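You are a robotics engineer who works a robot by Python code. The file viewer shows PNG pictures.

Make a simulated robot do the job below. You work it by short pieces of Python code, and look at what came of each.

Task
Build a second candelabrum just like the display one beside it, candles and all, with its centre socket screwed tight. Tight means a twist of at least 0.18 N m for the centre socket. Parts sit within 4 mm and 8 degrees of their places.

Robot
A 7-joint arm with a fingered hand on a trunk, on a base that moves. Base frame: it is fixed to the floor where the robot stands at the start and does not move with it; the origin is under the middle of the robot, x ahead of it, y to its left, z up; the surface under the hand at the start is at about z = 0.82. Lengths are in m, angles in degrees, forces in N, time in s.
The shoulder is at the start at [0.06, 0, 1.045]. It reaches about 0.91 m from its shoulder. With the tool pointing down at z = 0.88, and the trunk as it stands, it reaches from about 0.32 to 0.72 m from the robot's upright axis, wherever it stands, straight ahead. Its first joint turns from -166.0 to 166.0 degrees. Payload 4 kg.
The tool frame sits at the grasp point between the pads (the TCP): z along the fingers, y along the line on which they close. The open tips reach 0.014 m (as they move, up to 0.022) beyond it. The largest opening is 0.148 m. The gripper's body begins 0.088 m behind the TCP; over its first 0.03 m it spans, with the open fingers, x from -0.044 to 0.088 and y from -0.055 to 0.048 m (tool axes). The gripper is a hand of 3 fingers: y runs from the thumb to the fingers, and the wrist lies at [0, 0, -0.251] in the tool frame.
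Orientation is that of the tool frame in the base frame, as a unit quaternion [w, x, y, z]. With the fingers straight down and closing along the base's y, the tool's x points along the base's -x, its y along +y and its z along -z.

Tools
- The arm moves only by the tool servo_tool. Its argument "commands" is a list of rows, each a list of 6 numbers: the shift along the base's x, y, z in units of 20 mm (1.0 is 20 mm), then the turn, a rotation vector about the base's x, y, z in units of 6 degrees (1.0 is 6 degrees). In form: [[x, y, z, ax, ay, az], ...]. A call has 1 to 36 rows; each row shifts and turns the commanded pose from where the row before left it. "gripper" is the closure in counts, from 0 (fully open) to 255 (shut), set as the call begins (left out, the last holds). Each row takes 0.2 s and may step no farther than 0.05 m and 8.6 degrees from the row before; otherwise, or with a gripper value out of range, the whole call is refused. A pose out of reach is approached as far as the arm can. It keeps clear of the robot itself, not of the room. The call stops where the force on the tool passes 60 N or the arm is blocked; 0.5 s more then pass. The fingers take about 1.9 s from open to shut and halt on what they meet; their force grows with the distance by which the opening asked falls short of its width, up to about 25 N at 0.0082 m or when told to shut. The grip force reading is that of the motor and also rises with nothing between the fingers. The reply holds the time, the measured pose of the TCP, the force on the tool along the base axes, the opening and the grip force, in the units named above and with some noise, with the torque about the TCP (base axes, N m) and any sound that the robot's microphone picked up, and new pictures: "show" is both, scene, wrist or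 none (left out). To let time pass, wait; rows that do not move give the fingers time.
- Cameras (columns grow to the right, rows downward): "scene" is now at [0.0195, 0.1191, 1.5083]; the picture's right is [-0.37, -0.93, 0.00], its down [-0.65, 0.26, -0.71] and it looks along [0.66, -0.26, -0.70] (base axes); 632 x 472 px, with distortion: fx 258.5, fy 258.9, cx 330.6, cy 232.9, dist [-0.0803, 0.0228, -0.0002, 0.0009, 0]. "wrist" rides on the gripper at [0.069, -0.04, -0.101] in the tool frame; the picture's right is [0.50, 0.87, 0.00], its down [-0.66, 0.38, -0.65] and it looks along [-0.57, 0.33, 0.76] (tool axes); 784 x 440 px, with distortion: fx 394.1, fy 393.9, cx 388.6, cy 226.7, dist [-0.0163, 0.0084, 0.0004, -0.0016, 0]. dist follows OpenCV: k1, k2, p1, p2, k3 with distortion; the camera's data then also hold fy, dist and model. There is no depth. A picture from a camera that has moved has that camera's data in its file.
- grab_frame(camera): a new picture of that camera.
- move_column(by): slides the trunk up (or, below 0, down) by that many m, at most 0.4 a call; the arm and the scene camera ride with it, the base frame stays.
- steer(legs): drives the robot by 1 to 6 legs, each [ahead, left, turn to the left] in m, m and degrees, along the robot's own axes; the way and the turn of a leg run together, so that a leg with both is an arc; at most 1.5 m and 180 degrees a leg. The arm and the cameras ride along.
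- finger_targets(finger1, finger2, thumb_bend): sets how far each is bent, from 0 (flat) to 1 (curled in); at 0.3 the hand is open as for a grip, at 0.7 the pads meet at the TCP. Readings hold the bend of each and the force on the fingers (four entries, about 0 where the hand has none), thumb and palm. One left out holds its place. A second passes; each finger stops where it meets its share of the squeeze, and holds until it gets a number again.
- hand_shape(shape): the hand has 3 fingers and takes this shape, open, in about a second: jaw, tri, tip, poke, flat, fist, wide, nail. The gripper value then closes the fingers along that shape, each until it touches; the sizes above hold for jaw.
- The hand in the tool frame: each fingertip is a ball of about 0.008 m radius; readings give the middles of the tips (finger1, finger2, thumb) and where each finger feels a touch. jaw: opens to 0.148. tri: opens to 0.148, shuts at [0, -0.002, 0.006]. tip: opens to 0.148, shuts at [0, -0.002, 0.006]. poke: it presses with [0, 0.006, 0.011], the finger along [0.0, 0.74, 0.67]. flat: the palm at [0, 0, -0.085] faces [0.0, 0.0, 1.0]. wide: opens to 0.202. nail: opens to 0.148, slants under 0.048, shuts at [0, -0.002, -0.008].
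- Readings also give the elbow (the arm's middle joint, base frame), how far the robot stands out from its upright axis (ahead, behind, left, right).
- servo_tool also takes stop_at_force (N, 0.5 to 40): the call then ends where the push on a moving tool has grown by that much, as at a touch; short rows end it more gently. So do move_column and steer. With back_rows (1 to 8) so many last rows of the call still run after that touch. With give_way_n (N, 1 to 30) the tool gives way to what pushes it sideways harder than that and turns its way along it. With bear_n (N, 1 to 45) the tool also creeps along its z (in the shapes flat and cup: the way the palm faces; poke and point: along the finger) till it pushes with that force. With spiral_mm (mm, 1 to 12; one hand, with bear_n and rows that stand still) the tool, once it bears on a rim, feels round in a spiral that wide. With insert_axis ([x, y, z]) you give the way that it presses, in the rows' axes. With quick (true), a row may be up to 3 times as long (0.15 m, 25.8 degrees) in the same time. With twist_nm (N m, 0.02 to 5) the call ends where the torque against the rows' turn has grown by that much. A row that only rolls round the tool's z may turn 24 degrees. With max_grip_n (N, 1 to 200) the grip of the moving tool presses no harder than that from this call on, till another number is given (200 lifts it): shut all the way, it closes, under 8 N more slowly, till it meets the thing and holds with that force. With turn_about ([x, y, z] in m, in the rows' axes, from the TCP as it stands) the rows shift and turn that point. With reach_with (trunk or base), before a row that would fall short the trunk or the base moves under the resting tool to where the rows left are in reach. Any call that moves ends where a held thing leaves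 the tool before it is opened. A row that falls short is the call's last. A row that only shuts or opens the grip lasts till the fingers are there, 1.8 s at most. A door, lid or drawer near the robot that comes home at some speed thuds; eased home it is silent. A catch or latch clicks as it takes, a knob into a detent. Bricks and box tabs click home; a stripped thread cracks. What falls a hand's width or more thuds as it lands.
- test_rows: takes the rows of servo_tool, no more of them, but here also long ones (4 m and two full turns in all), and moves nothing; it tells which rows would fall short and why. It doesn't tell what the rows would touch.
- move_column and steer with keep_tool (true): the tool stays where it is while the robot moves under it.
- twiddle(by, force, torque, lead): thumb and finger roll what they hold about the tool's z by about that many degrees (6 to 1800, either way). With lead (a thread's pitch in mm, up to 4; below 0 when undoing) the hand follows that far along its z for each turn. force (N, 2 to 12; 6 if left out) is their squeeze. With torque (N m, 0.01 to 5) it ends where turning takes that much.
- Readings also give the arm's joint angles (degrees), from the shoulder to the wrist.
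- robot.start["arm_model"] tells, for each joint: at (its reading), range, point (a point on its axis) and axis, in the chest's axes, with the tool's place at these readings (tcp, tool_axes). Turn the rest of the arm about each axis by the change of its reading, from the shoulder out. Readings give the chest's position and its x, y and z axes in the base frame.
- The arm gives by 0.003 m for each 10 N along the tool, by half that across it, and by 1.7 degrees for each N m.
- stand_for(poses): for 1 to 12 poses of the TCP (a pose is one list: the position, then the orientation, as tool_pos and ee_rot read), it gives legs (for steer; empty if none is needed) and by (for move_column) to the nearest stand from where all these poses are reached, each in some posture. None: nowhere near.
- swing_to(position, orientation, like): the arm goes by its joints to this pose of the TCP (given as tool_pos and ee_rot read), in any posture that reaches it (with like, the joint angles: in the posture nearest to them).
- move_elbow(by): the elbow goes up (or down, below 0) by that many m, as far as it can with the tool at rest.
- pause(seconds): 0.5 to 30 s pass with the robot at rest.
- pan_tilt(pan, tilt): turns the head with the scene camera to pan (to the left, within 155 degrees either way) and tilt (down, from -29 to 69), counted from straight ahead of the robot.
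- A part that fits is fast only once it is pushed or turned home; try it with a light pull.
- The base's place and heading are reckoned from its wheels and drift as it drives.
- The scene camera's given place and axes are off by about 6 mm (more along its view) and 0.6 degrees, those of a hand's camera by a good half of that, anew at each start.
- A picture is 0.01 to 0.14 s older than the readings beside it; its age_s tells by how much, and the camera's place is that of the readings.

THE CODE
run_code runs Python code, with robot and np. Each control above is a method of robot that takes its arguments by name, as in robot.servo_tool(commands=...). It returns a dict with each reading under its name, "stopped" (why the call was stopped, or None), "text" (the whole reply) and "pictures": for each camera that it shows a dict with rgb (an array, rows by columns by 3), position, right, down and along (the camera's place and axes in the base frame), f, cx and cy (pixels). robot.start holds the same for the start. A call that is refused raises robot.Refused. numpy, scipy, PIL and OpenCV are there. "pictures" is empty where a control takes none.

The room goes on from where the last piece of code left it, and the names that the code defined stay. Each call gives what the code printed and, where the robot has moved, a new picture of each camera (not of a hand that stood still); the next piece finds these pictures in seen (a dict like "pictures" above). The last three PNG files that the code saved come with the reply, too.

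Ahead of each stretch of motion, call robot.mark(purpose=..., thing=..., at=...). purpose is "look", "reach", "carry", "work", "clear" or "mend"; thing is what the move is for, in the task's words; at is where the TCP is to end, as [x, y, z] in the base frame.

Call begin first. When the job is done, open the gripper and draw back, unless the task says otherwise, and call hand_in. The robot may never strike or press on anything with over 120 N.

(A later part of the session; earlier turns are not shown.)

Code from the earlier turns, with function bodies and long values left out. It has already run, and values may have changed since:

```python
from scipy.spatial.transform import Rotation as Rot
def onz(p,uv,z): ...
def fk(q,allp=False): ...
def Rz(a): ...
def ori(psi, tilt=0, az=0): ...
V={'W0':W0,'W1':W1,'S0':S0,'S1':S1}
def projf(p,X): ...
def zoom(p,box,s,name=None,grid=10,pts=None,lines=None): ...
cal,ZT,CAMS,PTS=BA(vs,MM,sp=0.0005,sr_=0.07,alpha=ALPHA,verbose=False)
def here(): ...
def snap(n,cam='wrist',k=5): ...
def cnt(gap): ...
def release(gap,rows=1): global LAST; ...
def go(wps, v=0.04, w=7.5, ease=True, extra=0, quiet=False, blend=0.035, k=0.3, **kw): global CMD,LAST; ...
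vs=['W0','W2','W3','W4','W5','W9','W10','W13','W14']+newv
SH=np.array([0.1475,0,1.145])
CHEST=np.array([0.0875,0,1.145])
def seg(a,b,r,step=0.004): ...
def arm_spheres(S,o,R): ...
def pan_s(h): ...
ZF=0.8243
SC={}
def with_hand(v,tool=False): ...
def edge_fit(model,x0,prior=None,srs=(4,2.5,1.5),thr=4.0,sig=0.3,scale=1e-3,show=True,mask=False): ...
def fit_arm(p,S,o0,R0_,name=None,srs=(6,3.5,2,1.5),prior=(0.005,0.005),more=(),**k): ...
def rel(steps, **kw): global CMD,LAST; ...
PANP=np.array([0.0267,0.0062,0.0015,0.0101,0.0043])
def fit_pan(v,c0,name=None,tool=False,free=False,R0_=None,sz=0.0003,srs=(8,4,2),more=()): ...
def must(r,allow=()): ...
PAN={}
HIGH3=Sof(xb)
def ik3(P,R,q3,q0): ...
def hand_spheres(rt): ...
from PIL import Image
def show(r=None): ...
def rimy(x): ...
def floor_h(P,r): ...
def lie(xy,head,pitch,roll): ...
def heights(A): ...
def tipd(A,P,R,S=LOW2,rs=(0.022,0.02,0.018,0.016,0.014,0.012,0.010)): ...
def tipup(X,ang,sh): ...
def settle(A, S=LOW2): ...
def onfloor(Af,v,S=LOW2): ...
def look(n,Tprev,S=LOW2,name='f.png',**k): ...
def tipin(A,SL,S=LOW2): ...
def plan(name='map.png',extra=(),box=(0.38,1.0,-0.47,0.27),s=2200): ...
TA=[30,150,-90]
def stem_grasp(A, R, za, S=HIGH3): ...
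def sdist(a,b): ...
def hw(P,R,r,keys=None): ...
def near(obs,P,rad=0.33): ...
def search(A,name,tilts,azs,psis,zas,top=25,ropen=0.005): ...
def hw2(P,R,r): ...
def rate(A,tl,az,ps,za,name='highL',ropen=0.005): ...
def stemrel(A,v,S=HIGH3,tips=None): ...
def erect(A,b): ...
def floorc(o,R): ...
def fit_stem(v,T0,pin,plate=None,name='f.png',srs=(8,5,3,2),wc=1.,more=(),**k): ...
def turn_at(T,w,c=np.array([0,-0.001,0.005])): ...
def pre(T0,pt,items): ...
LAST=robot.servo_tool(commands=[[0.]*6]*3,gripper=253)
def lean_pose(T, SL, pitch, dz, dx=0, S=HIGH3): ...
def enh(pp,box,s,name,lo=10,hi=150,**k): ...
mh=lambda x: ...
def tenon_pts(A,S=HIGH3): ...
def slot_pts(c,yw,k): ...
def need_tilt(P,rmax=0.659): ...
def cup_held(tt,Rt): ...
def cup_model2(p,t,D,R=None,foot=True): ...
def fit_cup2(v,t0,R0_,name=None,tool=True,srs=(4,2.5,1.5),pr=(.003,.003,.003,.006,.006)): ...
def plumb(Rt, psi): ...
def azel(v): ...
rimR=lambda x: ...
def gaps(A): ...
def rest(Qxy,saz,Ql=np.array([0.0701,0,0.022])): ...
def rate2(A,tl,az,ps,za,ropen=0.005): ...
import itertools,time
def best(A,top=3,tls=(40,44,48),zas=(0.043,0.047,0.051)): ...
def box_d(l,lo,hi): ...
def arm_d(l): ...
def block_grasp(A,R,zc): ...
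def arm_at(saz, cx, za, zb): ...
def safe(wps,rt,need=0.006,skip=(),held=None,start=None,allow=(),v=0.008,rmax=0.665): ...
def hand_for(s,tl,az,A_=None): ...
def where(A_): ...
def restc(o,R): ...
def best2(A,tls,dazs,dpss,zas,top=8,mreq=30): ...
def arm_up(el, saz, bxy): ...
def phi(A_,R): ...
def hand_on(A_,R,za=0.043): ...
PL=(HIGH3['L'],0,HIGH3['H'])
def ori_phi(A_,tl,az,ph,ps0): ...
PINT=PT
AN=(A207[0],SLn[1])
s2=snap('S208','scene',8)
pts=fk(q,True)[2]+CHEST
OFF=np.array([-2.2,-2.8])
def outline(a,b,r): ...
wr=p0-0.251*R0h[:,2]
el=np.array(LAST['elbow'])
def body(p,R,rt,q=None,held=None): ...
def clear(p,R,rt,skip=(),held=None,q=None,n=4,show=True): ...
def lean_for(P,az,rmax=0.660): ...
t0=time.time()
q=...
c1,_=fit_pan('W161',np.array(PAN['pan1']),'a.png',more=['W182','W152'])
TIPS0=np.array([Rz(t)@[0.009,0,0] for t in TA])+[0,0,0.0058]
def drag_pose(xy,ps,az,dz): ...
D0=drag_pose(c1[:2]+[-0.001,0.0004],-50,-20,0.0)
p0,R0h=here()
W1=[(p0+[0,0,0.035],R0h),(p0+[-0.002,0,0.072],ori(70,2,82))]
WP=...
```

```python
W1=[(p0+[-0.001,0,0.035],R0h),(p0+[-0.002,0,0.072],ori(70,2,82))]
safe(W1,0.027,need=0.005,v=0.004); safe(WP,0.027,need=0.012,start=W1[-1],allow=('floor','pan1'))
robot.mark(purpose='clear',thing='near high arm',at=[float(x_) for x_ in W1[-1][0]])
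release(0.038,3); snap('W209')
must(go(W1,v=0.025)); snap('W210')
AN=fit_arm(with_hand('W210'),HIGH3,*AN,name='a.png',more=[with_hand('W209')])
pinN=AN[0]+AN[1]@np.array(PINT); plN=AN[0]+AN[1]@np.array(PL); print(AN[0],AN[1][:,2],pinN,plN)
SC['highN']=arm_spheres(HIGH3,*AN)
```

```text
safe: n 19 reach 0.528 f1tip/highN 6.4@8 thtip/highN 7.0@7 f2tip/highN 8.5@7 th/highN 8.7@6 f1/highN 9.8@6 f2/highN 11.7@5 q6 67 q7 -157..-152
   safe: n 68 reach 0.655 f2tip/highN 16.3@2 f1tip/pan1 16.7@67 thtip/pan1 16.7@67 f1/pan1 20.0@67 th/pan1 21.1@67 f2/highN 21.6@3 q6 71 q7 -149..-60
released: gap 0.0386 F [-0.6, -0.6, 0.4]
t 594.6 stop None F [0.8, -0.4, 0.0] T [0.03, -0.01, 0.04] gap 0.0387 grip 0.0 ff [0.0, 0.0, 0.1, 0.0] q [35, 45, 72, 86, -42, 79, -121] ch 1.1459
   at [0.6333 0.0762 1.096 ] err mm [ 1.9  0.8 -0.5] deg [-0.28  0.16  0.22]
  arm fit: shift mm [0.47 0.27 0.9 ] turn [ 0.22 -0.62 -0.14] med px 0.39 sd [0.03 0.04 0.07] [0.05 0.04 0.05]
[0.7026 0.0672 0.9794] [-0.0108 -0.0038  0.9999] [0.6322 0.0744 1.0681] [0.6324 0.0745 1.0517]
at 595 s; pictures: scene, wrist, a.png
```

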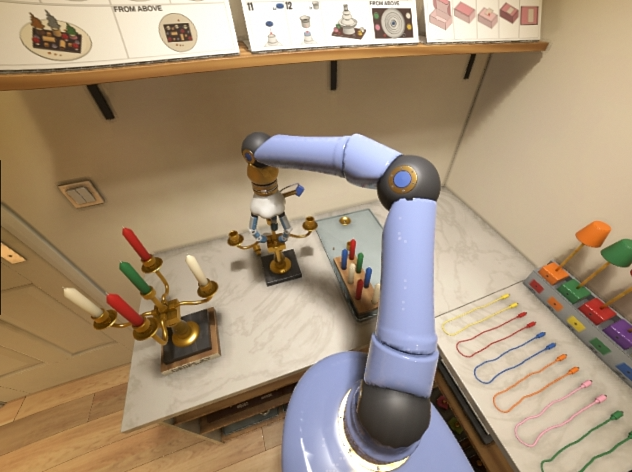

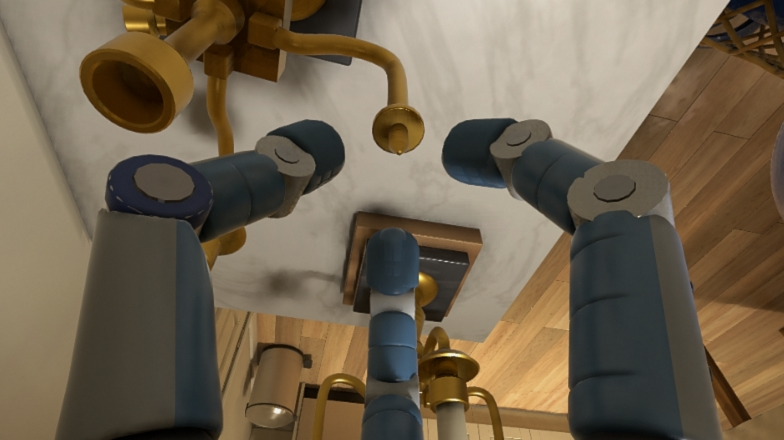

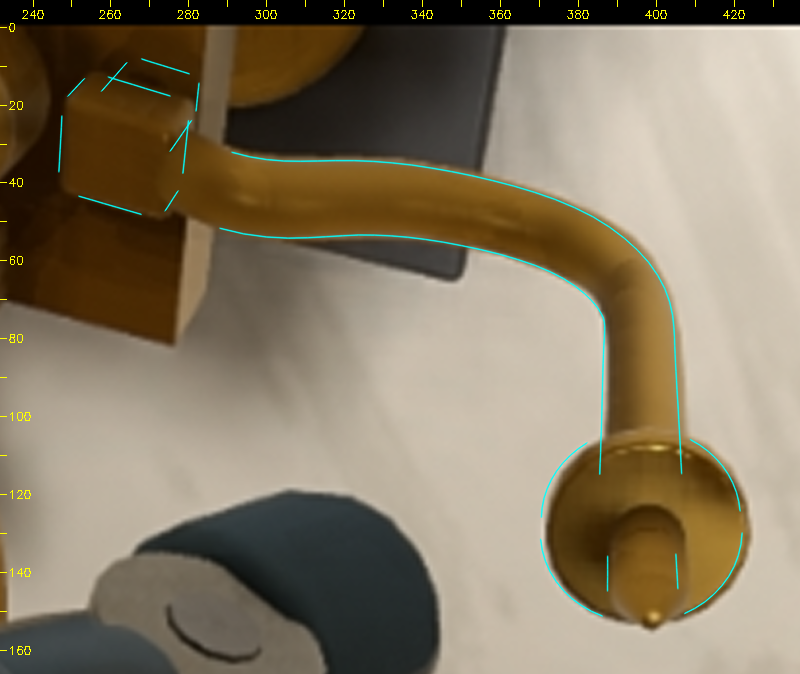

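```python
pinN=onz(CAMS['W210'],(398.7,151.8),1.0675); print(pinN)
WP=[(np.array([0.636,0.045,1.118]),ori(62,1,82))]+WP
safe(WP,0.027,need=0.012,allow=('floor','pan1'))
robot.mark(purpose='reach',thing='drip pan',at=[float(x_) for x_ in D0[0]])
must(go(WP,v=0.04,gripper=cnt(0.002))); show()
snap('W211'); c1b,_=fit_pan('W211',c1,'a.png')
```

```text
[0.6314 0.0747 1.0675]
   safe: n 69 reach 0.655 f1tip/pan1 16.7@68 thtip/pan1 16.7@68 f1/pan1 20.0@68 th/pan1 21.1@68 f2tip/highN 23.8@0 f1tip/floor 25.9@68 q6 71 q7 -149..-60
t 598.8 stop None F [0.1, 0.3, -0.7] T [0.03, -0.02, -0.01] gap 0.0 grip 24.7 ff [0.1, 0.1, 0.0, 0.1] q [28, 82, 36, 30, -44, 47, -47] ch 1.1445
   at [ 0.8663 -0.2637  0.8694] err mm [ 0.9  1.3 -1.2] deg [-0.07  0.29 -0.09]
t 598.8 None z 0.869 F [0.1, 0.3, -0.7] gap 0.0 grip 24.7 [0.1, 0.1, 0.0, 0.0, 0.0, 0.1] 
    tips [[4.2, 3.1, 5.6], [-5.3, 2.9, 5.8], [-0.5, -6.0, 4.7]] 
    touch []
   pan [ 0.8663 -0.2651  0.8258] shift [ 1.2 -0.2 -1.3] tilt [0.1 0.3] med 0.43
at 599 s; pictures: scene, wrist, a.png
```

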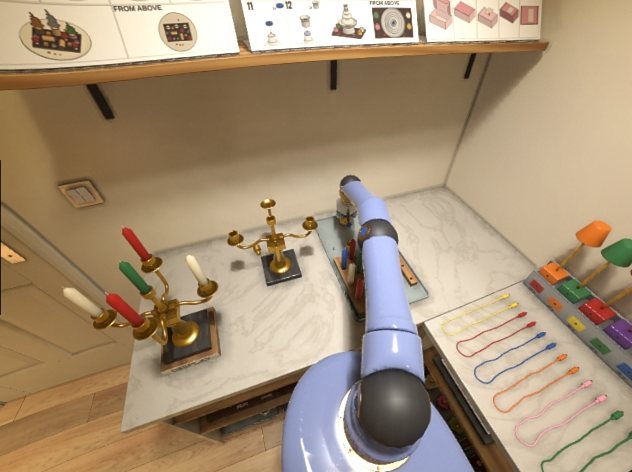

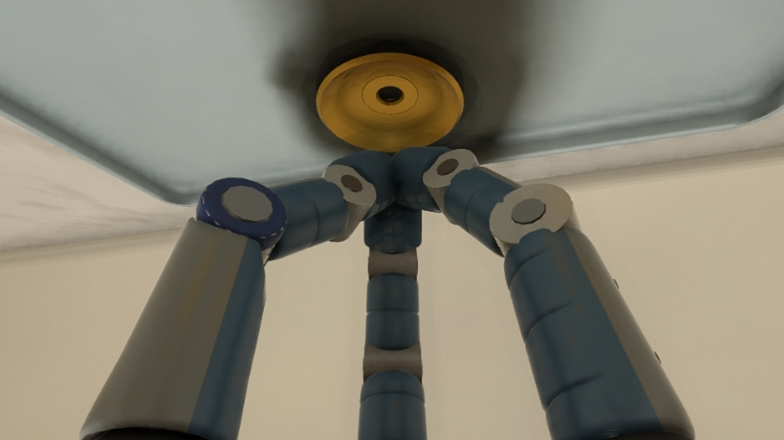

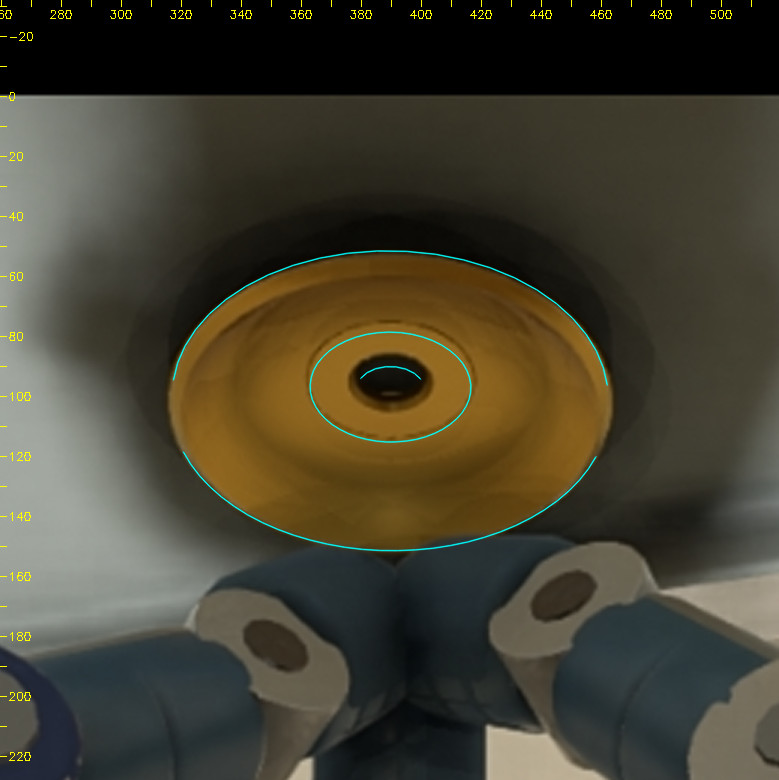

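```python
TIPS0=np.array([Rz(t)@[0.0058,0,0] for t in TA])+[0,0,0.0054]
D0=drag_pose(c1b[:2]+[-0.002,0.0007],-50,-20,0.0)
must(go([(D0[0]+[0,0,0.005],D0[1])],v=0.012))
r=go([(D0[0]+[0,0,-0.004],D0[1])],v=0.003,ease=False,stop_at_force=1.8); show()
snap('W212'); dzc=here()[0][2]-D0[0][2]; print(dzc)
```

```text
t 599.8 stop None F [-0.1, 0.1, 0.3] T [-0.01, 0.04, -0.02] gap 0.0 grip 25.4 ff [0.0, 0.1, 0.0, 0.1] q [28, 85, 36, 28, -44, 46, -48] ch 1.1445
   at [ 0.8655 -0.2638  0.8452] err mm [ 1.   0.6 -1.3] deg [-0.04  0.23  0.16]
t 600.9 stop stopped in row 3: the force on the tool changed by as much as was asked; the commanded pose now lies on the row's line, as far along as the tool got F [-0.2, -1.6, 0.8] T [0.05, -0.03, 0.0] gap 0.0 grip 24.6 ff [0.0, 0.1, 0.1, 0.1] q [28, 85, 36, 27, -43, 46, -48] ch 1.1445
   >> stopped in row 3: the force on the tool changed by as much as was asked; the commanded pose now lies on the row's line, as far along as the tool got
   at [ 0.866  -0.2639  0.8421] err mm [1.5 0.5 4.6] deg [-0.19  0.15  0.04]
t 600.9 stopped in row 3: the force on the tool changed by as much as was asked; the commanded pose now lies on the row's line, as far along as the tool got z 0.8417 F [-0.2, -1.6, 0.8] gap 0.0 grip 24.6 [0.0, 0.1, 0.0, 0.0, 0.1, 0.1] 
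    tips [[4.2, 3.1, 5.6], [-5.3, 2.9, 5.8], [-0.5, -6.0, 4.7]] 
    touch []
0.000599927746206208
at 601 s; pictures: scene, wrist
```

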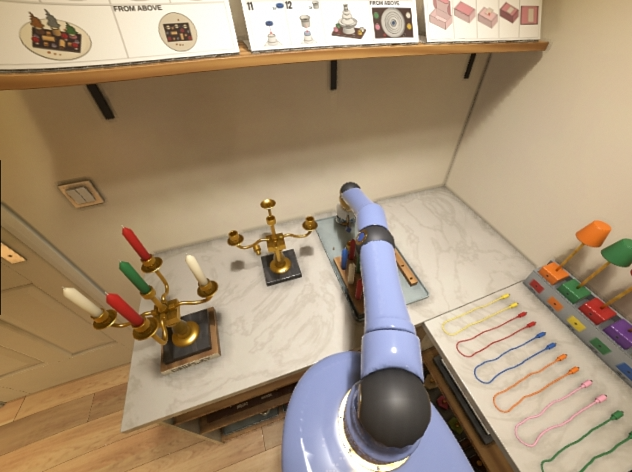

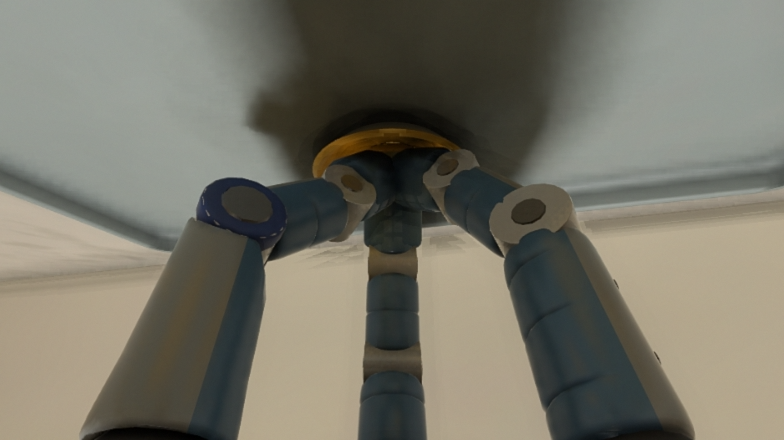

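```python
e0=c1b[:2]+[-0.002,0.0007];e1=np.array([0.721,-0.302])
WP=[drag_pose(e0+(e1-e0)*t,-50+8*t,-20-7*t,0.0004) for t in np.linspace(0,1,9)[1:]]
for w_ in WP: print(w_[0],azel(w_[1][:,2]))
safe.blend=0.004
try: safe(WP,0.0058,need=0.008,skip=('pan1',),allow=('floor',),v=0.006)
finally: safe.blend=0.035
robot.mark(purpose='work',thing='drip pan',at=[float(x_) for x_ in WP[-1][0]])
r=must(go(WP,v=0.012,w=3,blend=0.004)); show()
snap('W213')
```

```text
[ 0.847  -0.2692  0.842 ] (-21, -68)
[ 0.8295 -0.274   0.8419] (-22, -71)
[ 0.812  -0.2787  0.8419] (-23, -75)
[ 0.7944 -0.2835  0.8418] (-24, -78)
[ 0.7768 -0.2883  0.8417] (-24, -82)
[ 0.7592 -0.2931  0.8415] (-25, -85)
[ 0.7416 -0.2979  0.8413] (-26, -88)
[ 0.7238 -0.3026  0.8412] (-27, -90)
   safe: n 25 reach 0.659 f1tip/floor 1.9@20 thtip/floor 1.9@24 f2tip/floor 2.0@24 f1/floor 4.5@0 th/floor 6.0@0 f2/floor 6.2@24 q6 69 q7 -75..-59
t 604.1 stop None F [0.0, -0.6, 4.1] T [0.0, 0.01, 0.02] gap 0.0 grip 24.9 ff [0.1, 0.0, 0.1, 0.0] q [38, 80, 36, 35, -38, 70, -64] ch 1.1445
   at [ 0.7246 -0.303   0.8421] err mm [ 0.8 -0.5  0.8] deg [ 0.09 -0.27 -0.23]
t 604.1 None z 0.8418 F [0.0, -0.6, 4.1] gap 0.0 grip 24.9 [0.1, 0.0, 0.0, 0.0, 0.1, 0.0] 
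    tips [[4.2, 3.1, 5.6], [-5.3, 2.9, 5.8], [-0.5, -6.0, 4.7]] 
    touch []
at 604 s; pictures: scene, wrist
```

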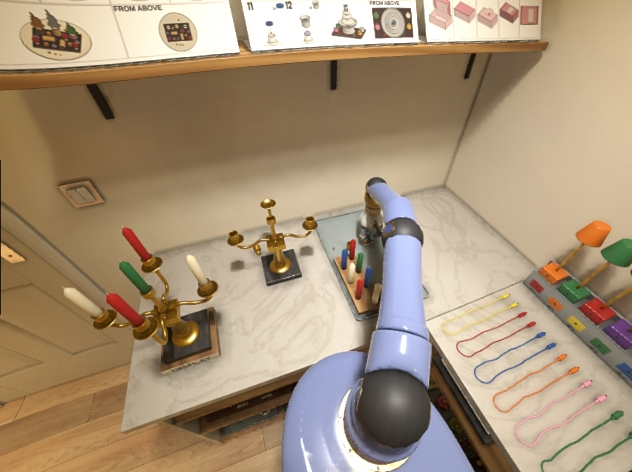

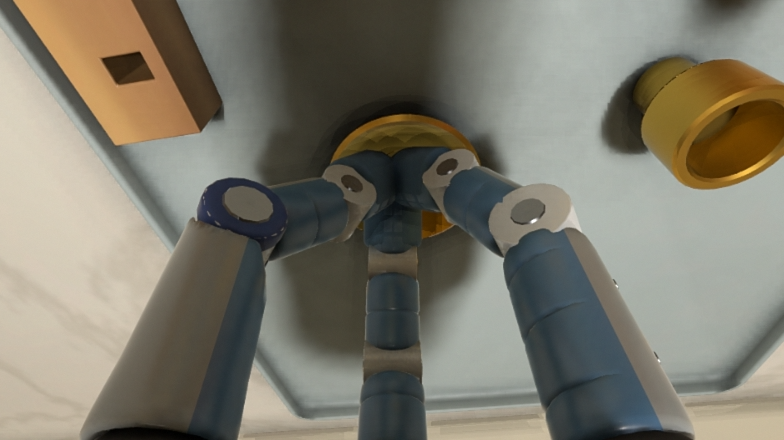

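```python
p0,R0h=here(); Rv0=ori(-40)
robot.mark(purpose='reach',thing='drip pan',at=[0.727,-0.30,0.839])
CMD=None
must(go([(p0+[0.001,0.001,0.016],Rv0)],v=0.012))
r=rel([([0.001,0.001,0.002],4)],gripper=cnt(0.064))
snap('W214'); c1,_=fit_pan('W214',np.r_[here()[0][:2]+[0.002,0.001],0.8262],'a.png',srs=(14,8,4,2))
SC['pan1']=pan_s(c1); clear(np.r_[c1[:2],0.8385],Rv0,0.040,n=8);
```

```text
t 605.1 stop None F [0.3, 0.8, 0.4] T [-0.03, 0.0, -0.01] gap 0.0 grip 24.5 ff [0.0, 0.0, 0.1, 0.0] q [37, 80, 37, 32, -38, 73, -67] ch 1.1445
   at [ 0.7244 -0.3029  0.8575] err mm [-1.2 -0.9 -0.5] deg [-0.04  0.27  0.08]
t 607.0 stop None F [0.1, -0.4, 0.1] T [0.02, -0.03, -0.02] gap 0.0636 grip 0.1 ff [0.0, 0.0, 0.0, 0.0] q [37, 80, 37, 32, -38, 74, -67] ch 1.1445
   at [ 0.7255 -0.3024  0.8595] moved mm [1.1 0.5 1.9] asked [1. 1. 2.]
   pan [ 0.7251 -0.2997  0.8255] shift [-2.4  1.7 -0.7] tilt [0.  0.1] med 0.25
   reach 0.653  f1tip/floor -0.8 f2tip/floor -0.8 thtip/floor -0.8 f1/floor 3.4 f2/floor 3.4 th/floor 4.6 f2tip/pan1 5.6 thtip/pan1 5.6
at 607 s; pictures: scene, wrist, a.png
```

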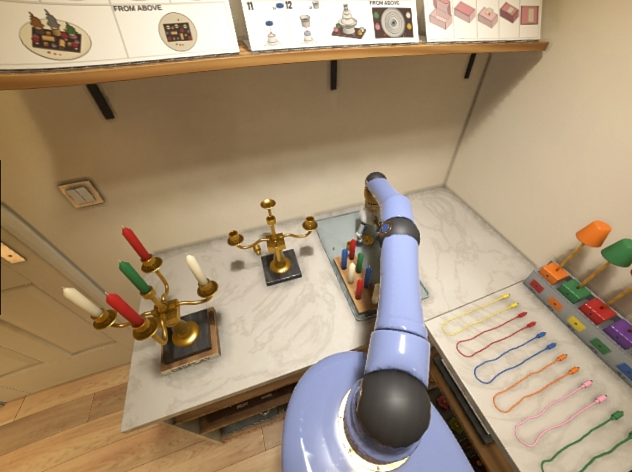

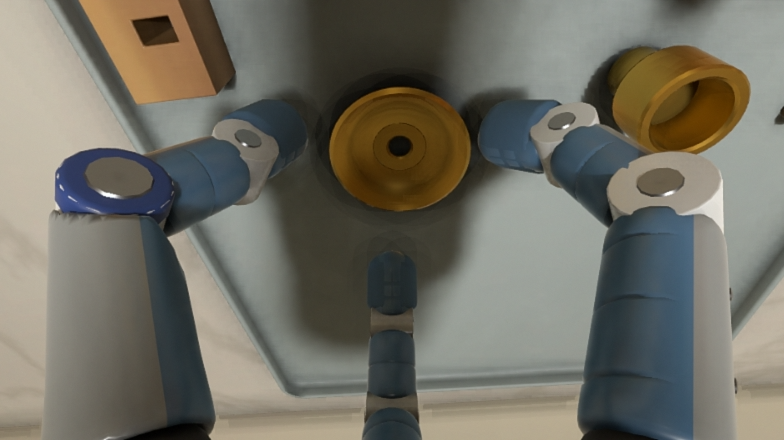

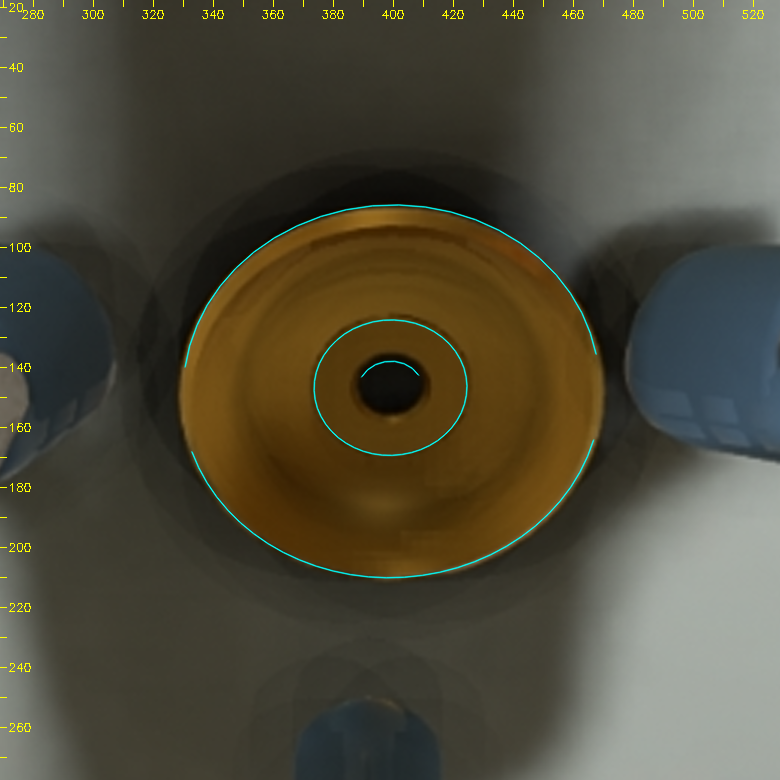

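```python
import inspect
print(list(SC.keys()))
print(here())
print(c1, pinN, AN if 'AN' in globals() else None)
v=snap('W215')
```

```text
['white1', 'white2', 'redA', 'redB', 'blue1', 'blue2', 'green', 'cup4', 'pan1', 'low4', 'highL', 'rim', 'rack', 'block', 'peg', 'hub', 'socket', 'stem', 'display', 'panL', 'cupL', 'low2', 'base', 'panF', 'panR', 'cupR', 'cupX', 'highN']
(array([ 0.7255, -0.3024,  0.8595]), array([[-0.7658,  0.6431, -0.0043],
       [ 0.6431,  0.7658, -0.0013],
       [ 0.0024, -0.0038, -1.    ]]))
[ 0.7251 -0.2997  0.8255] [0.6314 0.0747 1.0675] (array([0.7026, 0.0672, 0.9794]), array([[-0.9941, -0.1078, -0.0108],
       [ 0.1079, -0.9942, -0.0038],
       [-0.0103, -0.0049,  0.9999]]))
at 607 s; pictures: none, as the robot has not moved
```

```python
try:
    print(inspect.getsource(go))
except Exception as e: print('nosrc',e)
res=fit_pan(v,c1,name='fitpan1.png')
print(res)
vs=snap('S215','scene')
from PIL import Image
Image.fromarray(vs['rgb']).resize((1264,944),Image.LANCZOS).save('scene215.png')
```

```text
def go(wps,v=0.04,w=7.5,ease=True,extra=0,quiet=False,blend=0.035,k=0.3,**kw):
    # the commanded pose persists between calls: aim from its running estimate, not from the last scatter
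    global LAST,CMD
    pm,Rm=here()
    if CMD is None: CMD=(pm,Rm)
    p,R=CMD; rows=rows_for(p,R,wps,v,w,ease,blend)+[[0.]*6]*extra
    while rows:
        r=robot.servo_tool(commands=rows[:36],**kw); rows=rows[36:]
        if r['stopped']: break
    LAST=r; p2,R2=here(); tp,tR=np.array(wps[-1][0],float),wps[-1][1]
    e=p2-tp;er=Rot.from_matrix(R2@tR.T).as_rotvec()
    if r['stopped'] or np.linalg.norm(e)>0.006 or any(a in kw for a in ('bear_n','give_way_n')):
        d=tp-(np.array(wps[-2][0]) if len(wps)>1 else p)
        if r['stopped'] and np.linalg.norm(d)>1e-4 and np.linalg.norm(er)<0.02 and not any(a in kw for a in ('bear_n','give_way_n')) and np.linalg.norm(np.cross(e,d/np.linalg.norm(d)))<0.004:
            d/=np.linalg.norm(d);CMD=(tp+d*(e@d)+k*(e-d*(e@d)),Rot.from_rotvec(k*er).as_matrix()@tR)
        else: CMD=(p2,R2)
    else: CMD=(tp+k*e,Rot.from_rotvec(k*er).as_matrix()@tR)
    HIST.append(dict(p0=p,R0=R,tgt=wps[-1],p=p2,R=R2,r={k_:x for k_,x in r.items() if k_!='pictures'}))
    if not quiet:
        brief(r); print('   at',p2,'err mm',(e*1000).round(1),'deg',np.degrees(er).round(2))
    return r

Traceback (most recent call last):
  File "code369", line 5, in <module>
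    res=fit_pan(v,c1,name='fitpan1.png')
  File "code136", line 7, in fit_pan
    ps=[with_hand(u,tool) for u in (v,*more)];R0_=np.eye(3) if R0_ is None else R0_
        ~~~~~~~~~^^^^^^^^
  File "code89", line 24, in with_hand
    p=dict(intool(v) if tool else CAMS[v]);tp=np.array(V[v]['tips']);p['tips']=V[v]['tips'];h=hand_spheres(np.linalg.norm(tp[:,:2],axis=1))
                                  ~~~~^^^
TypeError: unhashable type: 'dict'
at 607 s; pictures: none, as the robot has not moved
```

```python
c1b,_=fit_pan('W215',c1,name='fitpan1.png')
print(CMD, LAST['tool_pos'], LAST['fingertips'], LAST['joint angles'])
vs=snap('S215','scene')
Image.fromarray(vs['rgb']).resize((1264,944),Image.LANCZOS).save('scene215.png')
```

```text
pan [ 0.7252 -0.2997  0.8254] shift [ 0.1 -0.  -0.1] tilt [0.1 0.1] med 0.20
(array([ 0.7262, -0.3013,  0.8599]), array([[-0.7663,  0.6425, -0.0014],
       [ 0.6425,  0.7663, -0.0002],
       [ 0.0009, -0.0011, -1.    ]])) [0.7246, -0.302, 0.8592] [[0.0345, 0.0201, 0.0059], [-0.0341, 0.0199, 0.0061], [-0.0002, -0.0401, 0.0064]] [37.1, 80.4, 37.1, 32.2, -38.4, 74.2, -67.5]
at 607 s; pictures: fitpan1.png, scene215.png
```

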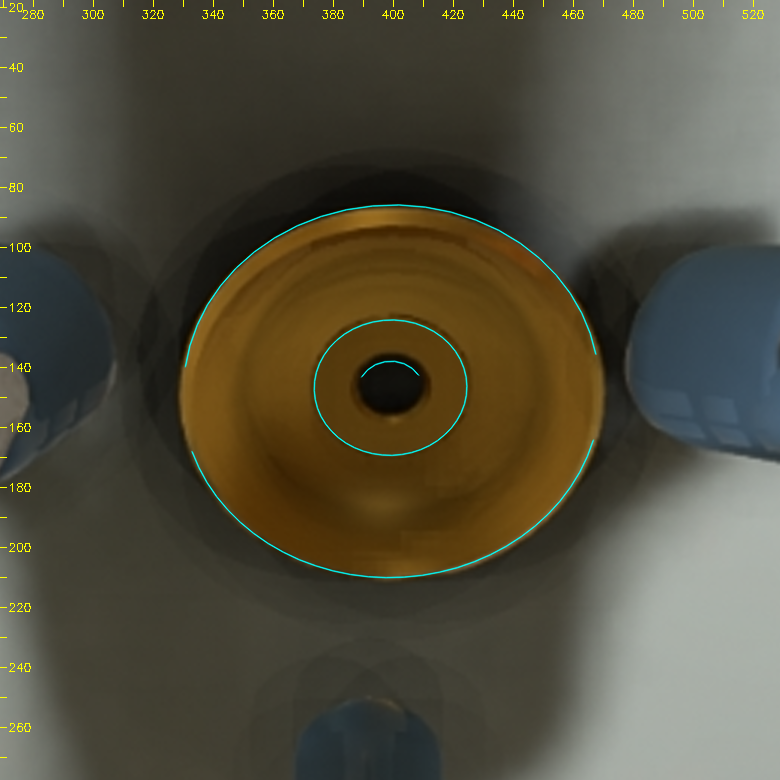

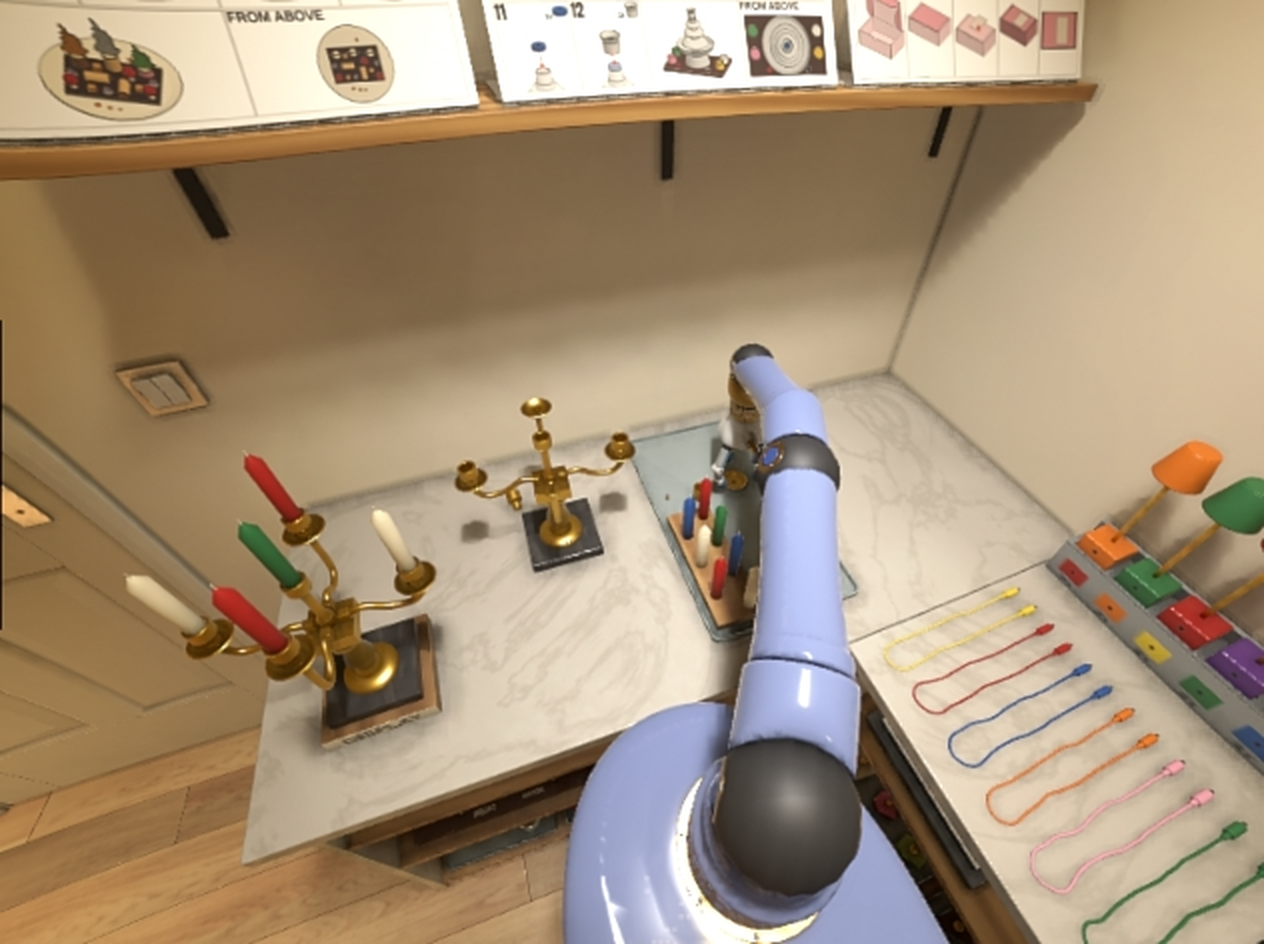

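```python
robot.mark(purpose='reach',thing='drip pan',at=[0.7252,-0.2997,0.839])
wps=[(np.array([0.7252,-0.2997,0.8515]),Rv0),(np.array([0.7252,-0.2997,0.8435]),Rv0)]
safe(wps,0.040,need=0.004,skip=('pan1',),allow=('floor',),rmax=0.668)
must(go(wps,v=0.006,w=3,stop_at_force=4))
snap('W216');c1c,_=fit_pan('W216',c1b)
print('TCP',V['W216']['tcp'],'pan in tool',V['W216']['R'].T@(c1c-V['W216']['tcp']),azel(V['W216']['R'][:,2]))
```

```text
safe: n 3 reach 0.653 f2tip/floor 4.2@2 f1tip/floor 4.2@2 thtip/floor 4.2@2 f1/cup4 8.3@2 f2/floor 8.4@2 f1/floor 8.4@2 q6 69 q7 -77..-76
t 608.1 stop None F [-0.4, 0.8, -0.1] T [0.03, 0.02, 0.02] gap 0.0636 grip 0.1 ff [0.0, 0.0, 0.0, 0.0] q [37, 81, 36, 33, -38, 72, -66] ch 1.1445
   at [ 0.7239 -0.2993  0.8424] err mm [-1.3  0.4 -1.1] deg [0.06 0.34 0.07]
   pan [ 0.7252 -0.2994  0.8253] shift [ 0.   0.3 -0.1] tilt [0.1 0.1] med 0.24
TCP [ 0.7239 -0.2993  0.8424] pan in tool [-0.0011  0.0008  0.0171] (171, -90)
at 608 s; pictures: scene, wrist
```

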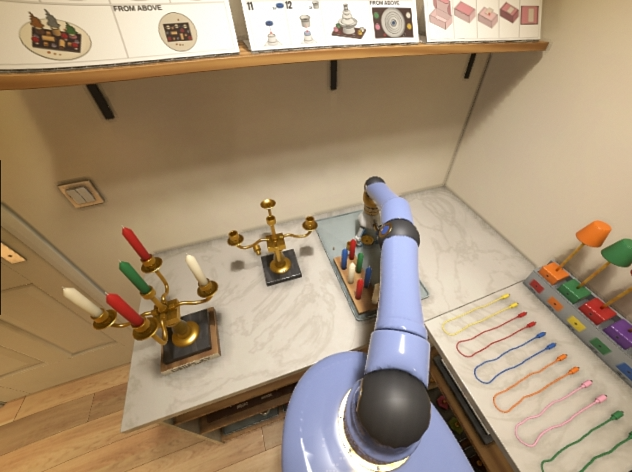

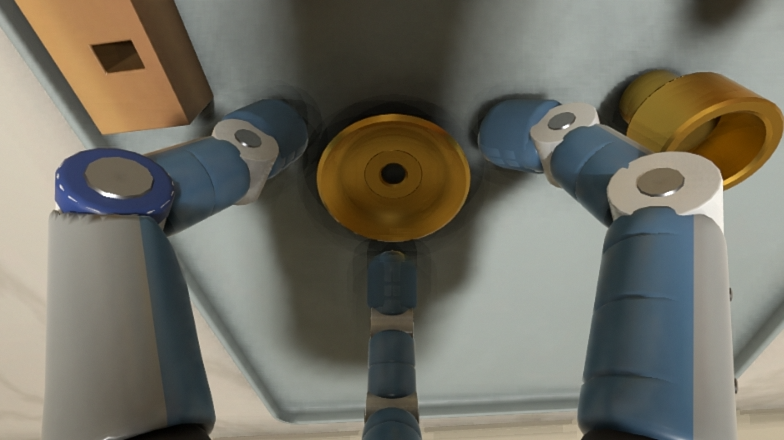

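```python
r=go([(np.array([0.7254,-0.2995,0.8365]),Rv0)],v=0.003,w=3,ease=False,stop_at_force=2.4)
show()
snap('W217');c1c,_=fit_pan('W217',c1c)
print('TCP',V['W217']['tcp'],'pan in tool',V['W217']['R'].T@(c1c-V['W217']['tcp']),azel(V['W217']['R'][:,2]))
```

```text
t 609.5 stop stopped in row 3: the force on the tool changed by as much as was asked; the commanded pose now lies on the row's line, as far along as the tool got F [0.6, 0.3, 1.6] T [0.01, -0.03, 0.0] gap 0.0639 grip 0.1 ff [0.1, 1.2, 0.0, 0.0] q [36, 81, 36, 32, -38, 72, -67] ch 1.1444
   >> touch: [-, [-0.0347, 0.0208, 0.0147], -]
   >> stopped in row 3: the force on the tool changed by as much as was asked; the commanded pose now lies on the row's line, as far along as the tool got
   at [ 0.7244 -0.3003  0.8395] err mm [-1.  -0.8  3. ] deg [-0.09  0.23 -0.  ]
t 609.5 stopped in row 3: the force on the tool changed by as much as was asked; the commanded pose now lies on the row's line, as far along as the tool got z 0.8392 F [0.6, 0.3, 1.6] gap 0.0639 grip 0.1 [0.1, 1.2, 0.1, 0.1, 0.0, 0.0] 
    tips [[34.9, 20.0, 4.6], [-34.1, 19.9, 6.1], [-0.2, -40.1, 6.4]] 
    touch [None, [-34.7, 20.8, 14.7], None]
   pan [ 0.7251 -0.2999  0.826 ] shift [-0.1 -0.5  0.7] tilt [0. 0.] med 0.13
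TCP [ 0.7244 -0.3003  0.8395] pan in tool [-0.0002  0.0008  0.0135] (-159, -90)
at 609 s; pictures: scene, wrist
```

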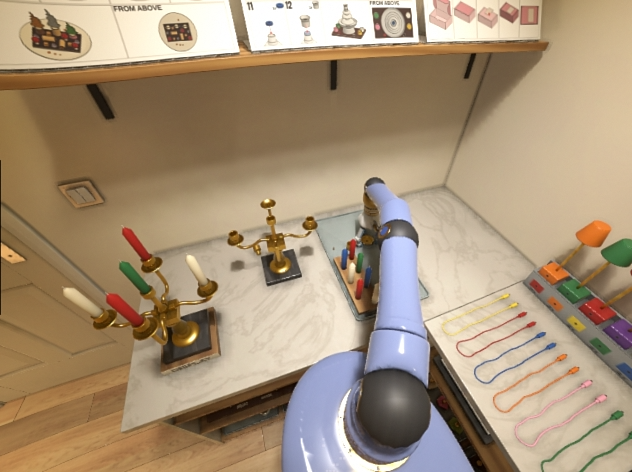

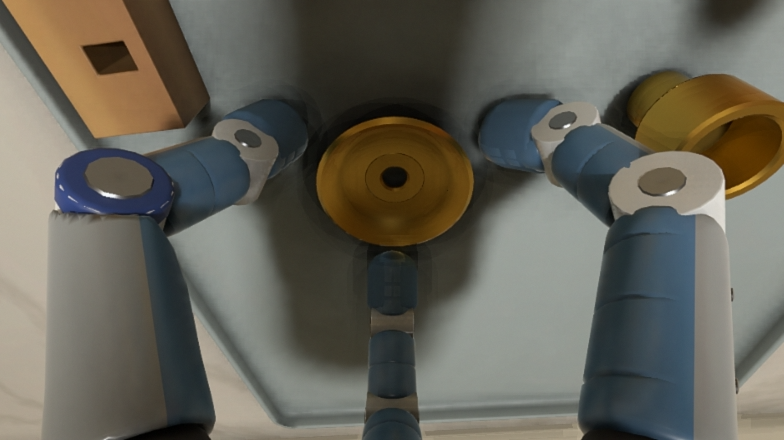

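```python
rel([([0,0,-0.0009],1),([0,0,0],6)],gripper=cnt(0.041),max_grip_n=4)
show()
snap('W218');ct,Rt=fit_pan('W218',np.array([0,0,0.0125]),tool=True,free=True,R0_=np.diag([1.,-1,-1]),sz=0.003,name='pan218.png')
```

```text
t 611.6 stop None F [-0.1, -0.1, 0.5] T [0.01, 0.02, -0.02] gap 0.0514 grip 4.3 ff [2.5, 2.3, 2.2, 0.1] q [36, 82, 36, 32, -38, 72, -67] ch 1.1445
   >> mean force: [0.14, -0.04, 0.25]
   >> touch: [[0.0221, 0.0146, 0.0052], [-0.0205, 0.0138, 0.0035], [0.0006, -0.0266, 0.0055]]
   at [ 0.7243 -0.3002  0.8393] moved mm [-0.1  0.1 -0.3] asked [ 0.   0.  -0.9]
t 611.6 None z 0.839 F [-0.1, -0.1, 0.5] gap 0.0514 grip 4.3 [2.5, 2.3, 0.0, 0.1, 2.2, 0.1] 
    tips [[27.6, 16.7, 5.1], [-26.8, 15.9, 5.4], [0.3, -31.8, 5.2]] 
    touch [[22.1, 14.6, 5.2], [-20.5, 13.8, 3.5], [0.6, -26.6, 5.5]]
   pan [-0.0005  0.0001  0.0131] shift [-0.5  0.1  0.6] tilt [-1.1  0.5] med 0.18
at 612 s; pictures: scene, wrist, pan218.png
```

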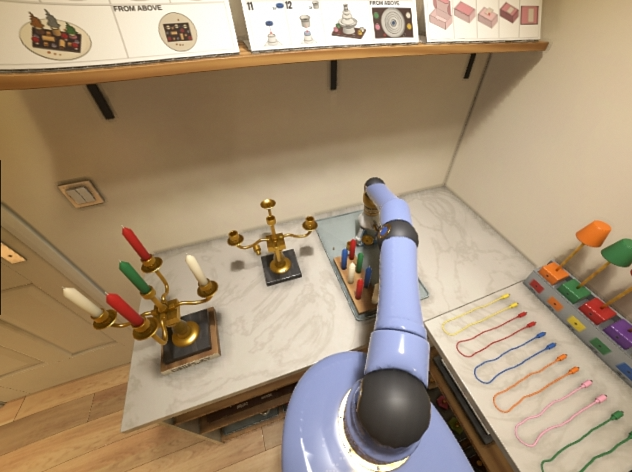

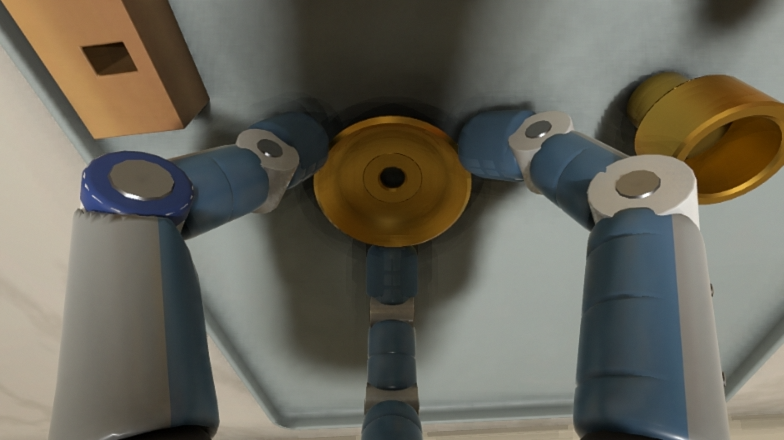

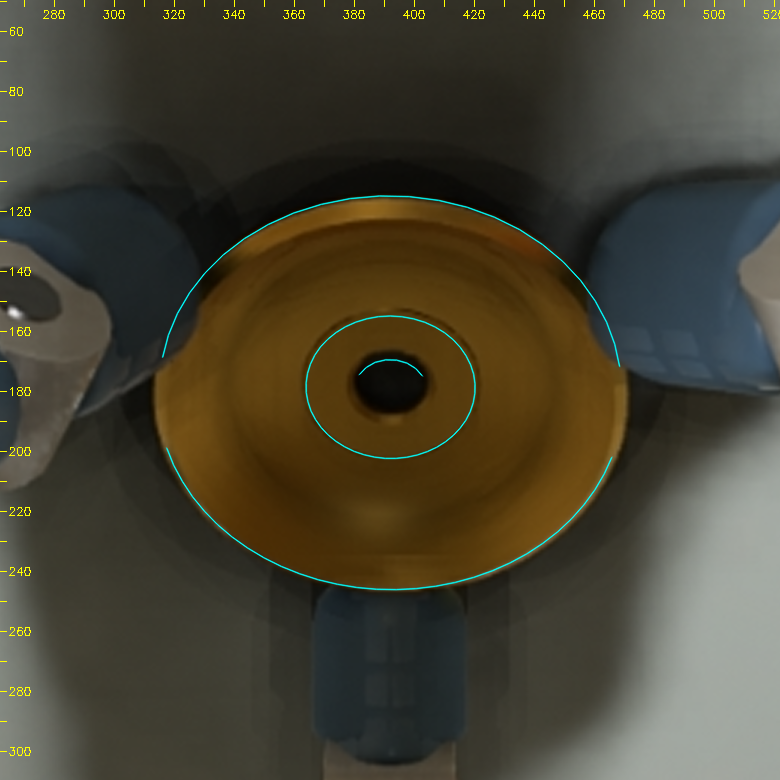

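```python
rel([([0,0,-0.0011],1),([0,0,0],2)])
show()
snap('W219');ct,Rt=fit_pan('W219',ct,tool=True,free=True,R0_=np.diag([1.,-1,-1]),sz=0.003)
if ct[2]<=0.0130 and min(LAST['finger forces'][i] for i in (0,1,4))>=1.9:
    robot.mark(purpose='carry',thing='drip pan',at=[0.6316,0.0746,1.066])
    rel([([0,0,0.004],2),([0,0,0.006],2)])
    show()
    snap('W220');ct,Rt=fit_pan('W220',ct,tool=True,free=True,R0_=np.diag([1.,-1,-1]),sz=0.003)
```

```text
t 612.3 stop None F [-0.5, -0.3, 2.3] T [0.03, -0.02, 0.03] gap 0.0515 grip 4.2 ff [3.0, 3.5, 2.3, 0.0] q [36, 82, 36, 32, -38, 72, -67] ch 1.1445
   >> mean force: [-0.08, -0.25, 2.55]
   >> touch: [[0.0232, 0.0137, 0.0064], [-0.0228, 0.0144, 0.0069], [-0.0007, -0.0263, 0.0059]]
   at [ 0.7247 -0.2999  0.8391] moved mm [ 0.4  0.3 -0.2] asked [ 0.   0.  -1.1]
t 612.3 None z 0.8388 F [-0.5, -0.3, 2.3] gap 0.0515 grip 4.2 [3.0, 3.5, 0.1, 0.0, 2.3, 0.0] 
    tips [[27.6, 16.7, 5.1], [-26.8, 15.9, 5.4], [0.3, -31.8, 5.2]] 
    touch [[23.2, 13.7, 6.4], [-22.8, 14.4, 6.9], [-0.7, -26.3, 5.9]]
   pan [-0.0004  0.0001  0.0128] shift [ 0.1  0.  -0.3] tilt [-0.7  0.5] med 0.14
t 613.5 stop None F [0.1, 0.2, -0.4] T [-0.01, -0.01, 0.02] gap 0.0513 grip 3.8 ff [2.5, 2.8, 2.2, 0.0] q [37, 80, 36, 33, -38, 72, -66] ch 1.1445
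   >> touch: [[0.022, 0.0141, 0.0049], [-0.0214, 0.0137, 0.0044], [0.0001, -0.0262, 0.0054]]
   at [ 0.7241 -0.3001  0.8474] moved mm [-0.6 -0.2  8.3] asked [ 0.  0. 10.]
t 613.5 None z 0.8474 F [0.1, 0.2, -0.4] gap 0.0513 grip 3.8 [2.5, 2.8, 0.1, 0.1, 2.2, 0.0] 
    tips [[28.3, 17.2, 5.8], [-27.9, 15.2, 4.8], [0.3, -31.8, 5.2]] 
    touch [[22.0, 14.1, 4.9], [-21.4, 13.7, 4.4], [0.1, -26.2, 5.4]]
   pan [-0.0007  0.0005  0.0134] shift [-0.3  0.4  0.5] tilt [-0.5  0.1] med 0.20
at 614 s; pictures: scene, wrist
```

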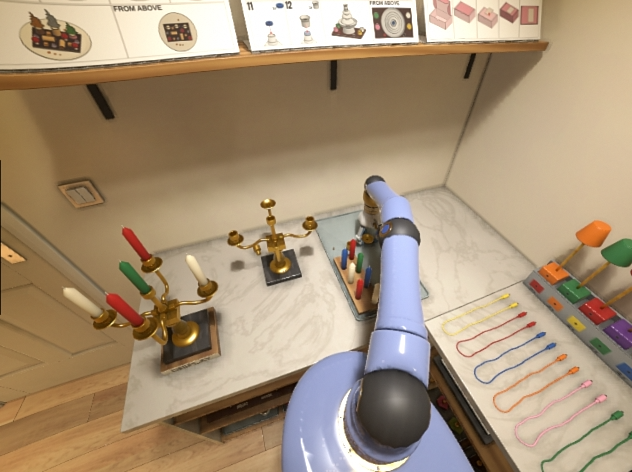

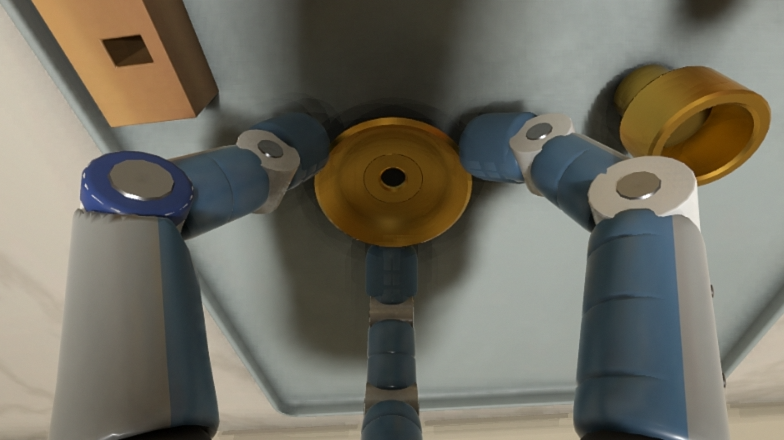

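```python
import io,contextlib
for k in sorted([k for k in V if k.startswith('W') and k[1:].isdigit() and int(k[1:])>=100],key=lambda s:int(s[1:])):
    tp=V[k].get('tips')
    if tp is None: continue
    rr=np.linalg.norm(np.array(tp)[:,:2],axis=1)
    if np.all(np.abs(rr-0.032)<0.003):
        try:
            with contextlib.redirect_stdout(io.StringIO()):
                c_t,R_t=fit_pan(k,np.array([0,0,0.0125]),tool=True,free=True,R0_=np.diag([1.,-1,-1]),sz=0.003)
            print(k,'tcp',V[k]['tcp'].round(4),'pan',(c_t*1e3).round(1),'tilt',np.degrees(Rot.from_matrix(R_t@np.diag([1.,-1,-1])).as_rotvec()).round(1),'med %.2f'%edge_fit.med,'r',(rr*1e3).round(1))
        except Exception as e: print(k,e)
print(PANP)
```

```text
W154 tcp [ 0.7803 -0.1966  0.84  ] pan [-0.6  2.9 13.6] tilt [-1.3  0.2  0. ] med 0.13 r [33.1 33.8 30.2]
W156 tcp [ 0.7761 -0.1976  0.8392] pan [-0.9  0.5 13. ] tilt [ 0.8 -0.1  0. ] med 0.13 r [32.4 32.2 32. ]
W157 tcp [ 0.7758 -0.1965  0.8467] pan [-0.4  0.6 12.6] tilt [ 0.9 -0.9  0. ] med 0.12 r [32.4 32.7 31.2]
W158 tcp [0.8148 0.0563 1.089 ] pan [-0.4  0.7 11.9] tilt [0.9 1.3 0. ] med 0.10 r [32.4 32.8 31.2]
W159 tcp [0.8131 0.0565 1.0636] pan [-0.7  0.4 10.9] tilt [5.7 0.9 0. ] med 0.12 r [31.9 32.8 29.8]
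W166 tcp [0.8136 0.0554 1.1168] pan [-0.5  3.2 12.1] tilt [0.1 9.8 0. ] med 0.19 r [29.9 30.3 30.2]
W169 tcp [ 0.594  -0.2595  0.8376] pan [-0.2  4.3 11.4] tilt [-1.2  1.1  0. ] med 0.16 r [34.2 32.8 30.2]
W170 tcp [ 0.5939 -0.2595  0.8376] pan [-0.2  3.6 11. ] tilt [-1.1  0.8  0. ] med 0.20 r [33.4 32.8 29.1]
W171 tcp [ 0.594  -0.2595  0.8375] pan [-0.2  3.7 11.1] tilt [-1.2  0.9  0. ] med 0.19 r [33.4 32.8 29.1]
W174 tcp [ 0.5965 -0.2548  0.8391] pan [-0.   0.8 12. ] tilt [1.1 0.9 0. ] med 0.12 r [31.7 32.9 31.1]
W175 tcp [ 0.5948 -0.2549  0.8455] pan [-0.1  0.9 12.2] tilt [1.4 0.2 0. ] med 0.18 r [31.7 31.  31.1]
W176 tcp [ 0.7087 -0.0558  1.0636] pan [ 0.1  0.7 11.7] tilt [2.6 0.8 0. ] med 0.14 r [31.7 30.5 31.1]
W177 tcp [ 0.7127 -0.0563  1.0193] pan [ 0.1  0.8 11.4] tilt [2.4 2.  0. ] med 0.09 r [31.7 30.5 31.1]
W179 tcp [ 0.845  -0.3498  0.8938] pan [-0.9 -3.6 12.3] tilt [ 0.9 -0.7  0. ] med 0.04 r [32.2 32.2 32. ]
W180 tcp [ 0.8489 -0.3498  0.8535] pan [ 1.8 -0.8 11.5] tilt [-0.7  1.9  0. ] med 0.07 r [32.2 32.2 32. ]
W218 tcp [ 0.7243 -0.3002  0.8393] pan [-0.5  0.1 13.1] tilt [-1.1 -0.5  0. ] med 0.18 r [32.3 31.2 31.8]
W219 tcp [ 0.7247 -0.2999  0.8391] pan [-0.4  0.1 12.8] tilt [-0.7 -0.5  0. ] med 0.14 r [32.3 31.2 31.8]
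W220 tcp [ 0.7241 -0.3001  0.8474] pan [-0.7  0.5 13.4] tilt [-0.5 -0.1  0. ] med 0.19 r [33.1 31.8 31.8]
[0.0267 0.0062 0.0015 0.0101 0.0043]
at 614 s; pictures: none, as the robot has not moved
```

```python
snap('W220b',k=12);ct,Rt=fit_pan('W220b',ct,tool=True,free=True,R0_=np.diag([1.,-1,-1]),sz=0.003)
rel([([0,0,0.012],6)])
show()
snap('W221',k=12);ct,Rt=fit_pan('W221',ct,tool=True,free=True,R0_=np.diag([1.,-1,-1]),sz=0.003)
```

```text
pan [-0.0007  0.0005  0.0133] shift [ 0.1 -0.1 -0.1] tilt [-0.5 -0. ] med 0.22
t 615.1 stop None F [0.0, -0.4, -0.7] T [0.0, -0.02, 0.0] gap 0.0517 grip 4.5 ff [2.5, 2.6, 2.3, 0.1] q [37, 79, 36, 33, -37, 73, -67] ch 1.1445
   >> touch: [[0.0219, 0.0138, 0.0046], [-0.021, 0.0139, 0.0044], [-0.0004, -0.0257, 0.005]]
   at [ 0.7262 -0.2997  0.8588] moved mm [ 2.1  0.4 11.5] asked [ 0.  0. 12.]
t 615.1 None z 0.8582 F [0.0, -0.4, -0.7] gap 0.0517 grip 4.5 [2.5, 2.6, 0.0, 0.0, 2.3, 0.1] 
    tips [[28.2, 16.5, 5.3], [-26.9, 15.7, 5.4], [0.3, -31.8, 5.2]] 
    touch [[21.9, 13.8, 4.6], [-21.0, 13.9, 4.4], [-0.4, -25.7, 5.0]]
   pan [-0.0003  0.0005  0.0128] shift [ 0.4 -0.  -0.5] tilt [-0.4  0.3] med 0.25
at 615 s; pictures: scene, wrist
```

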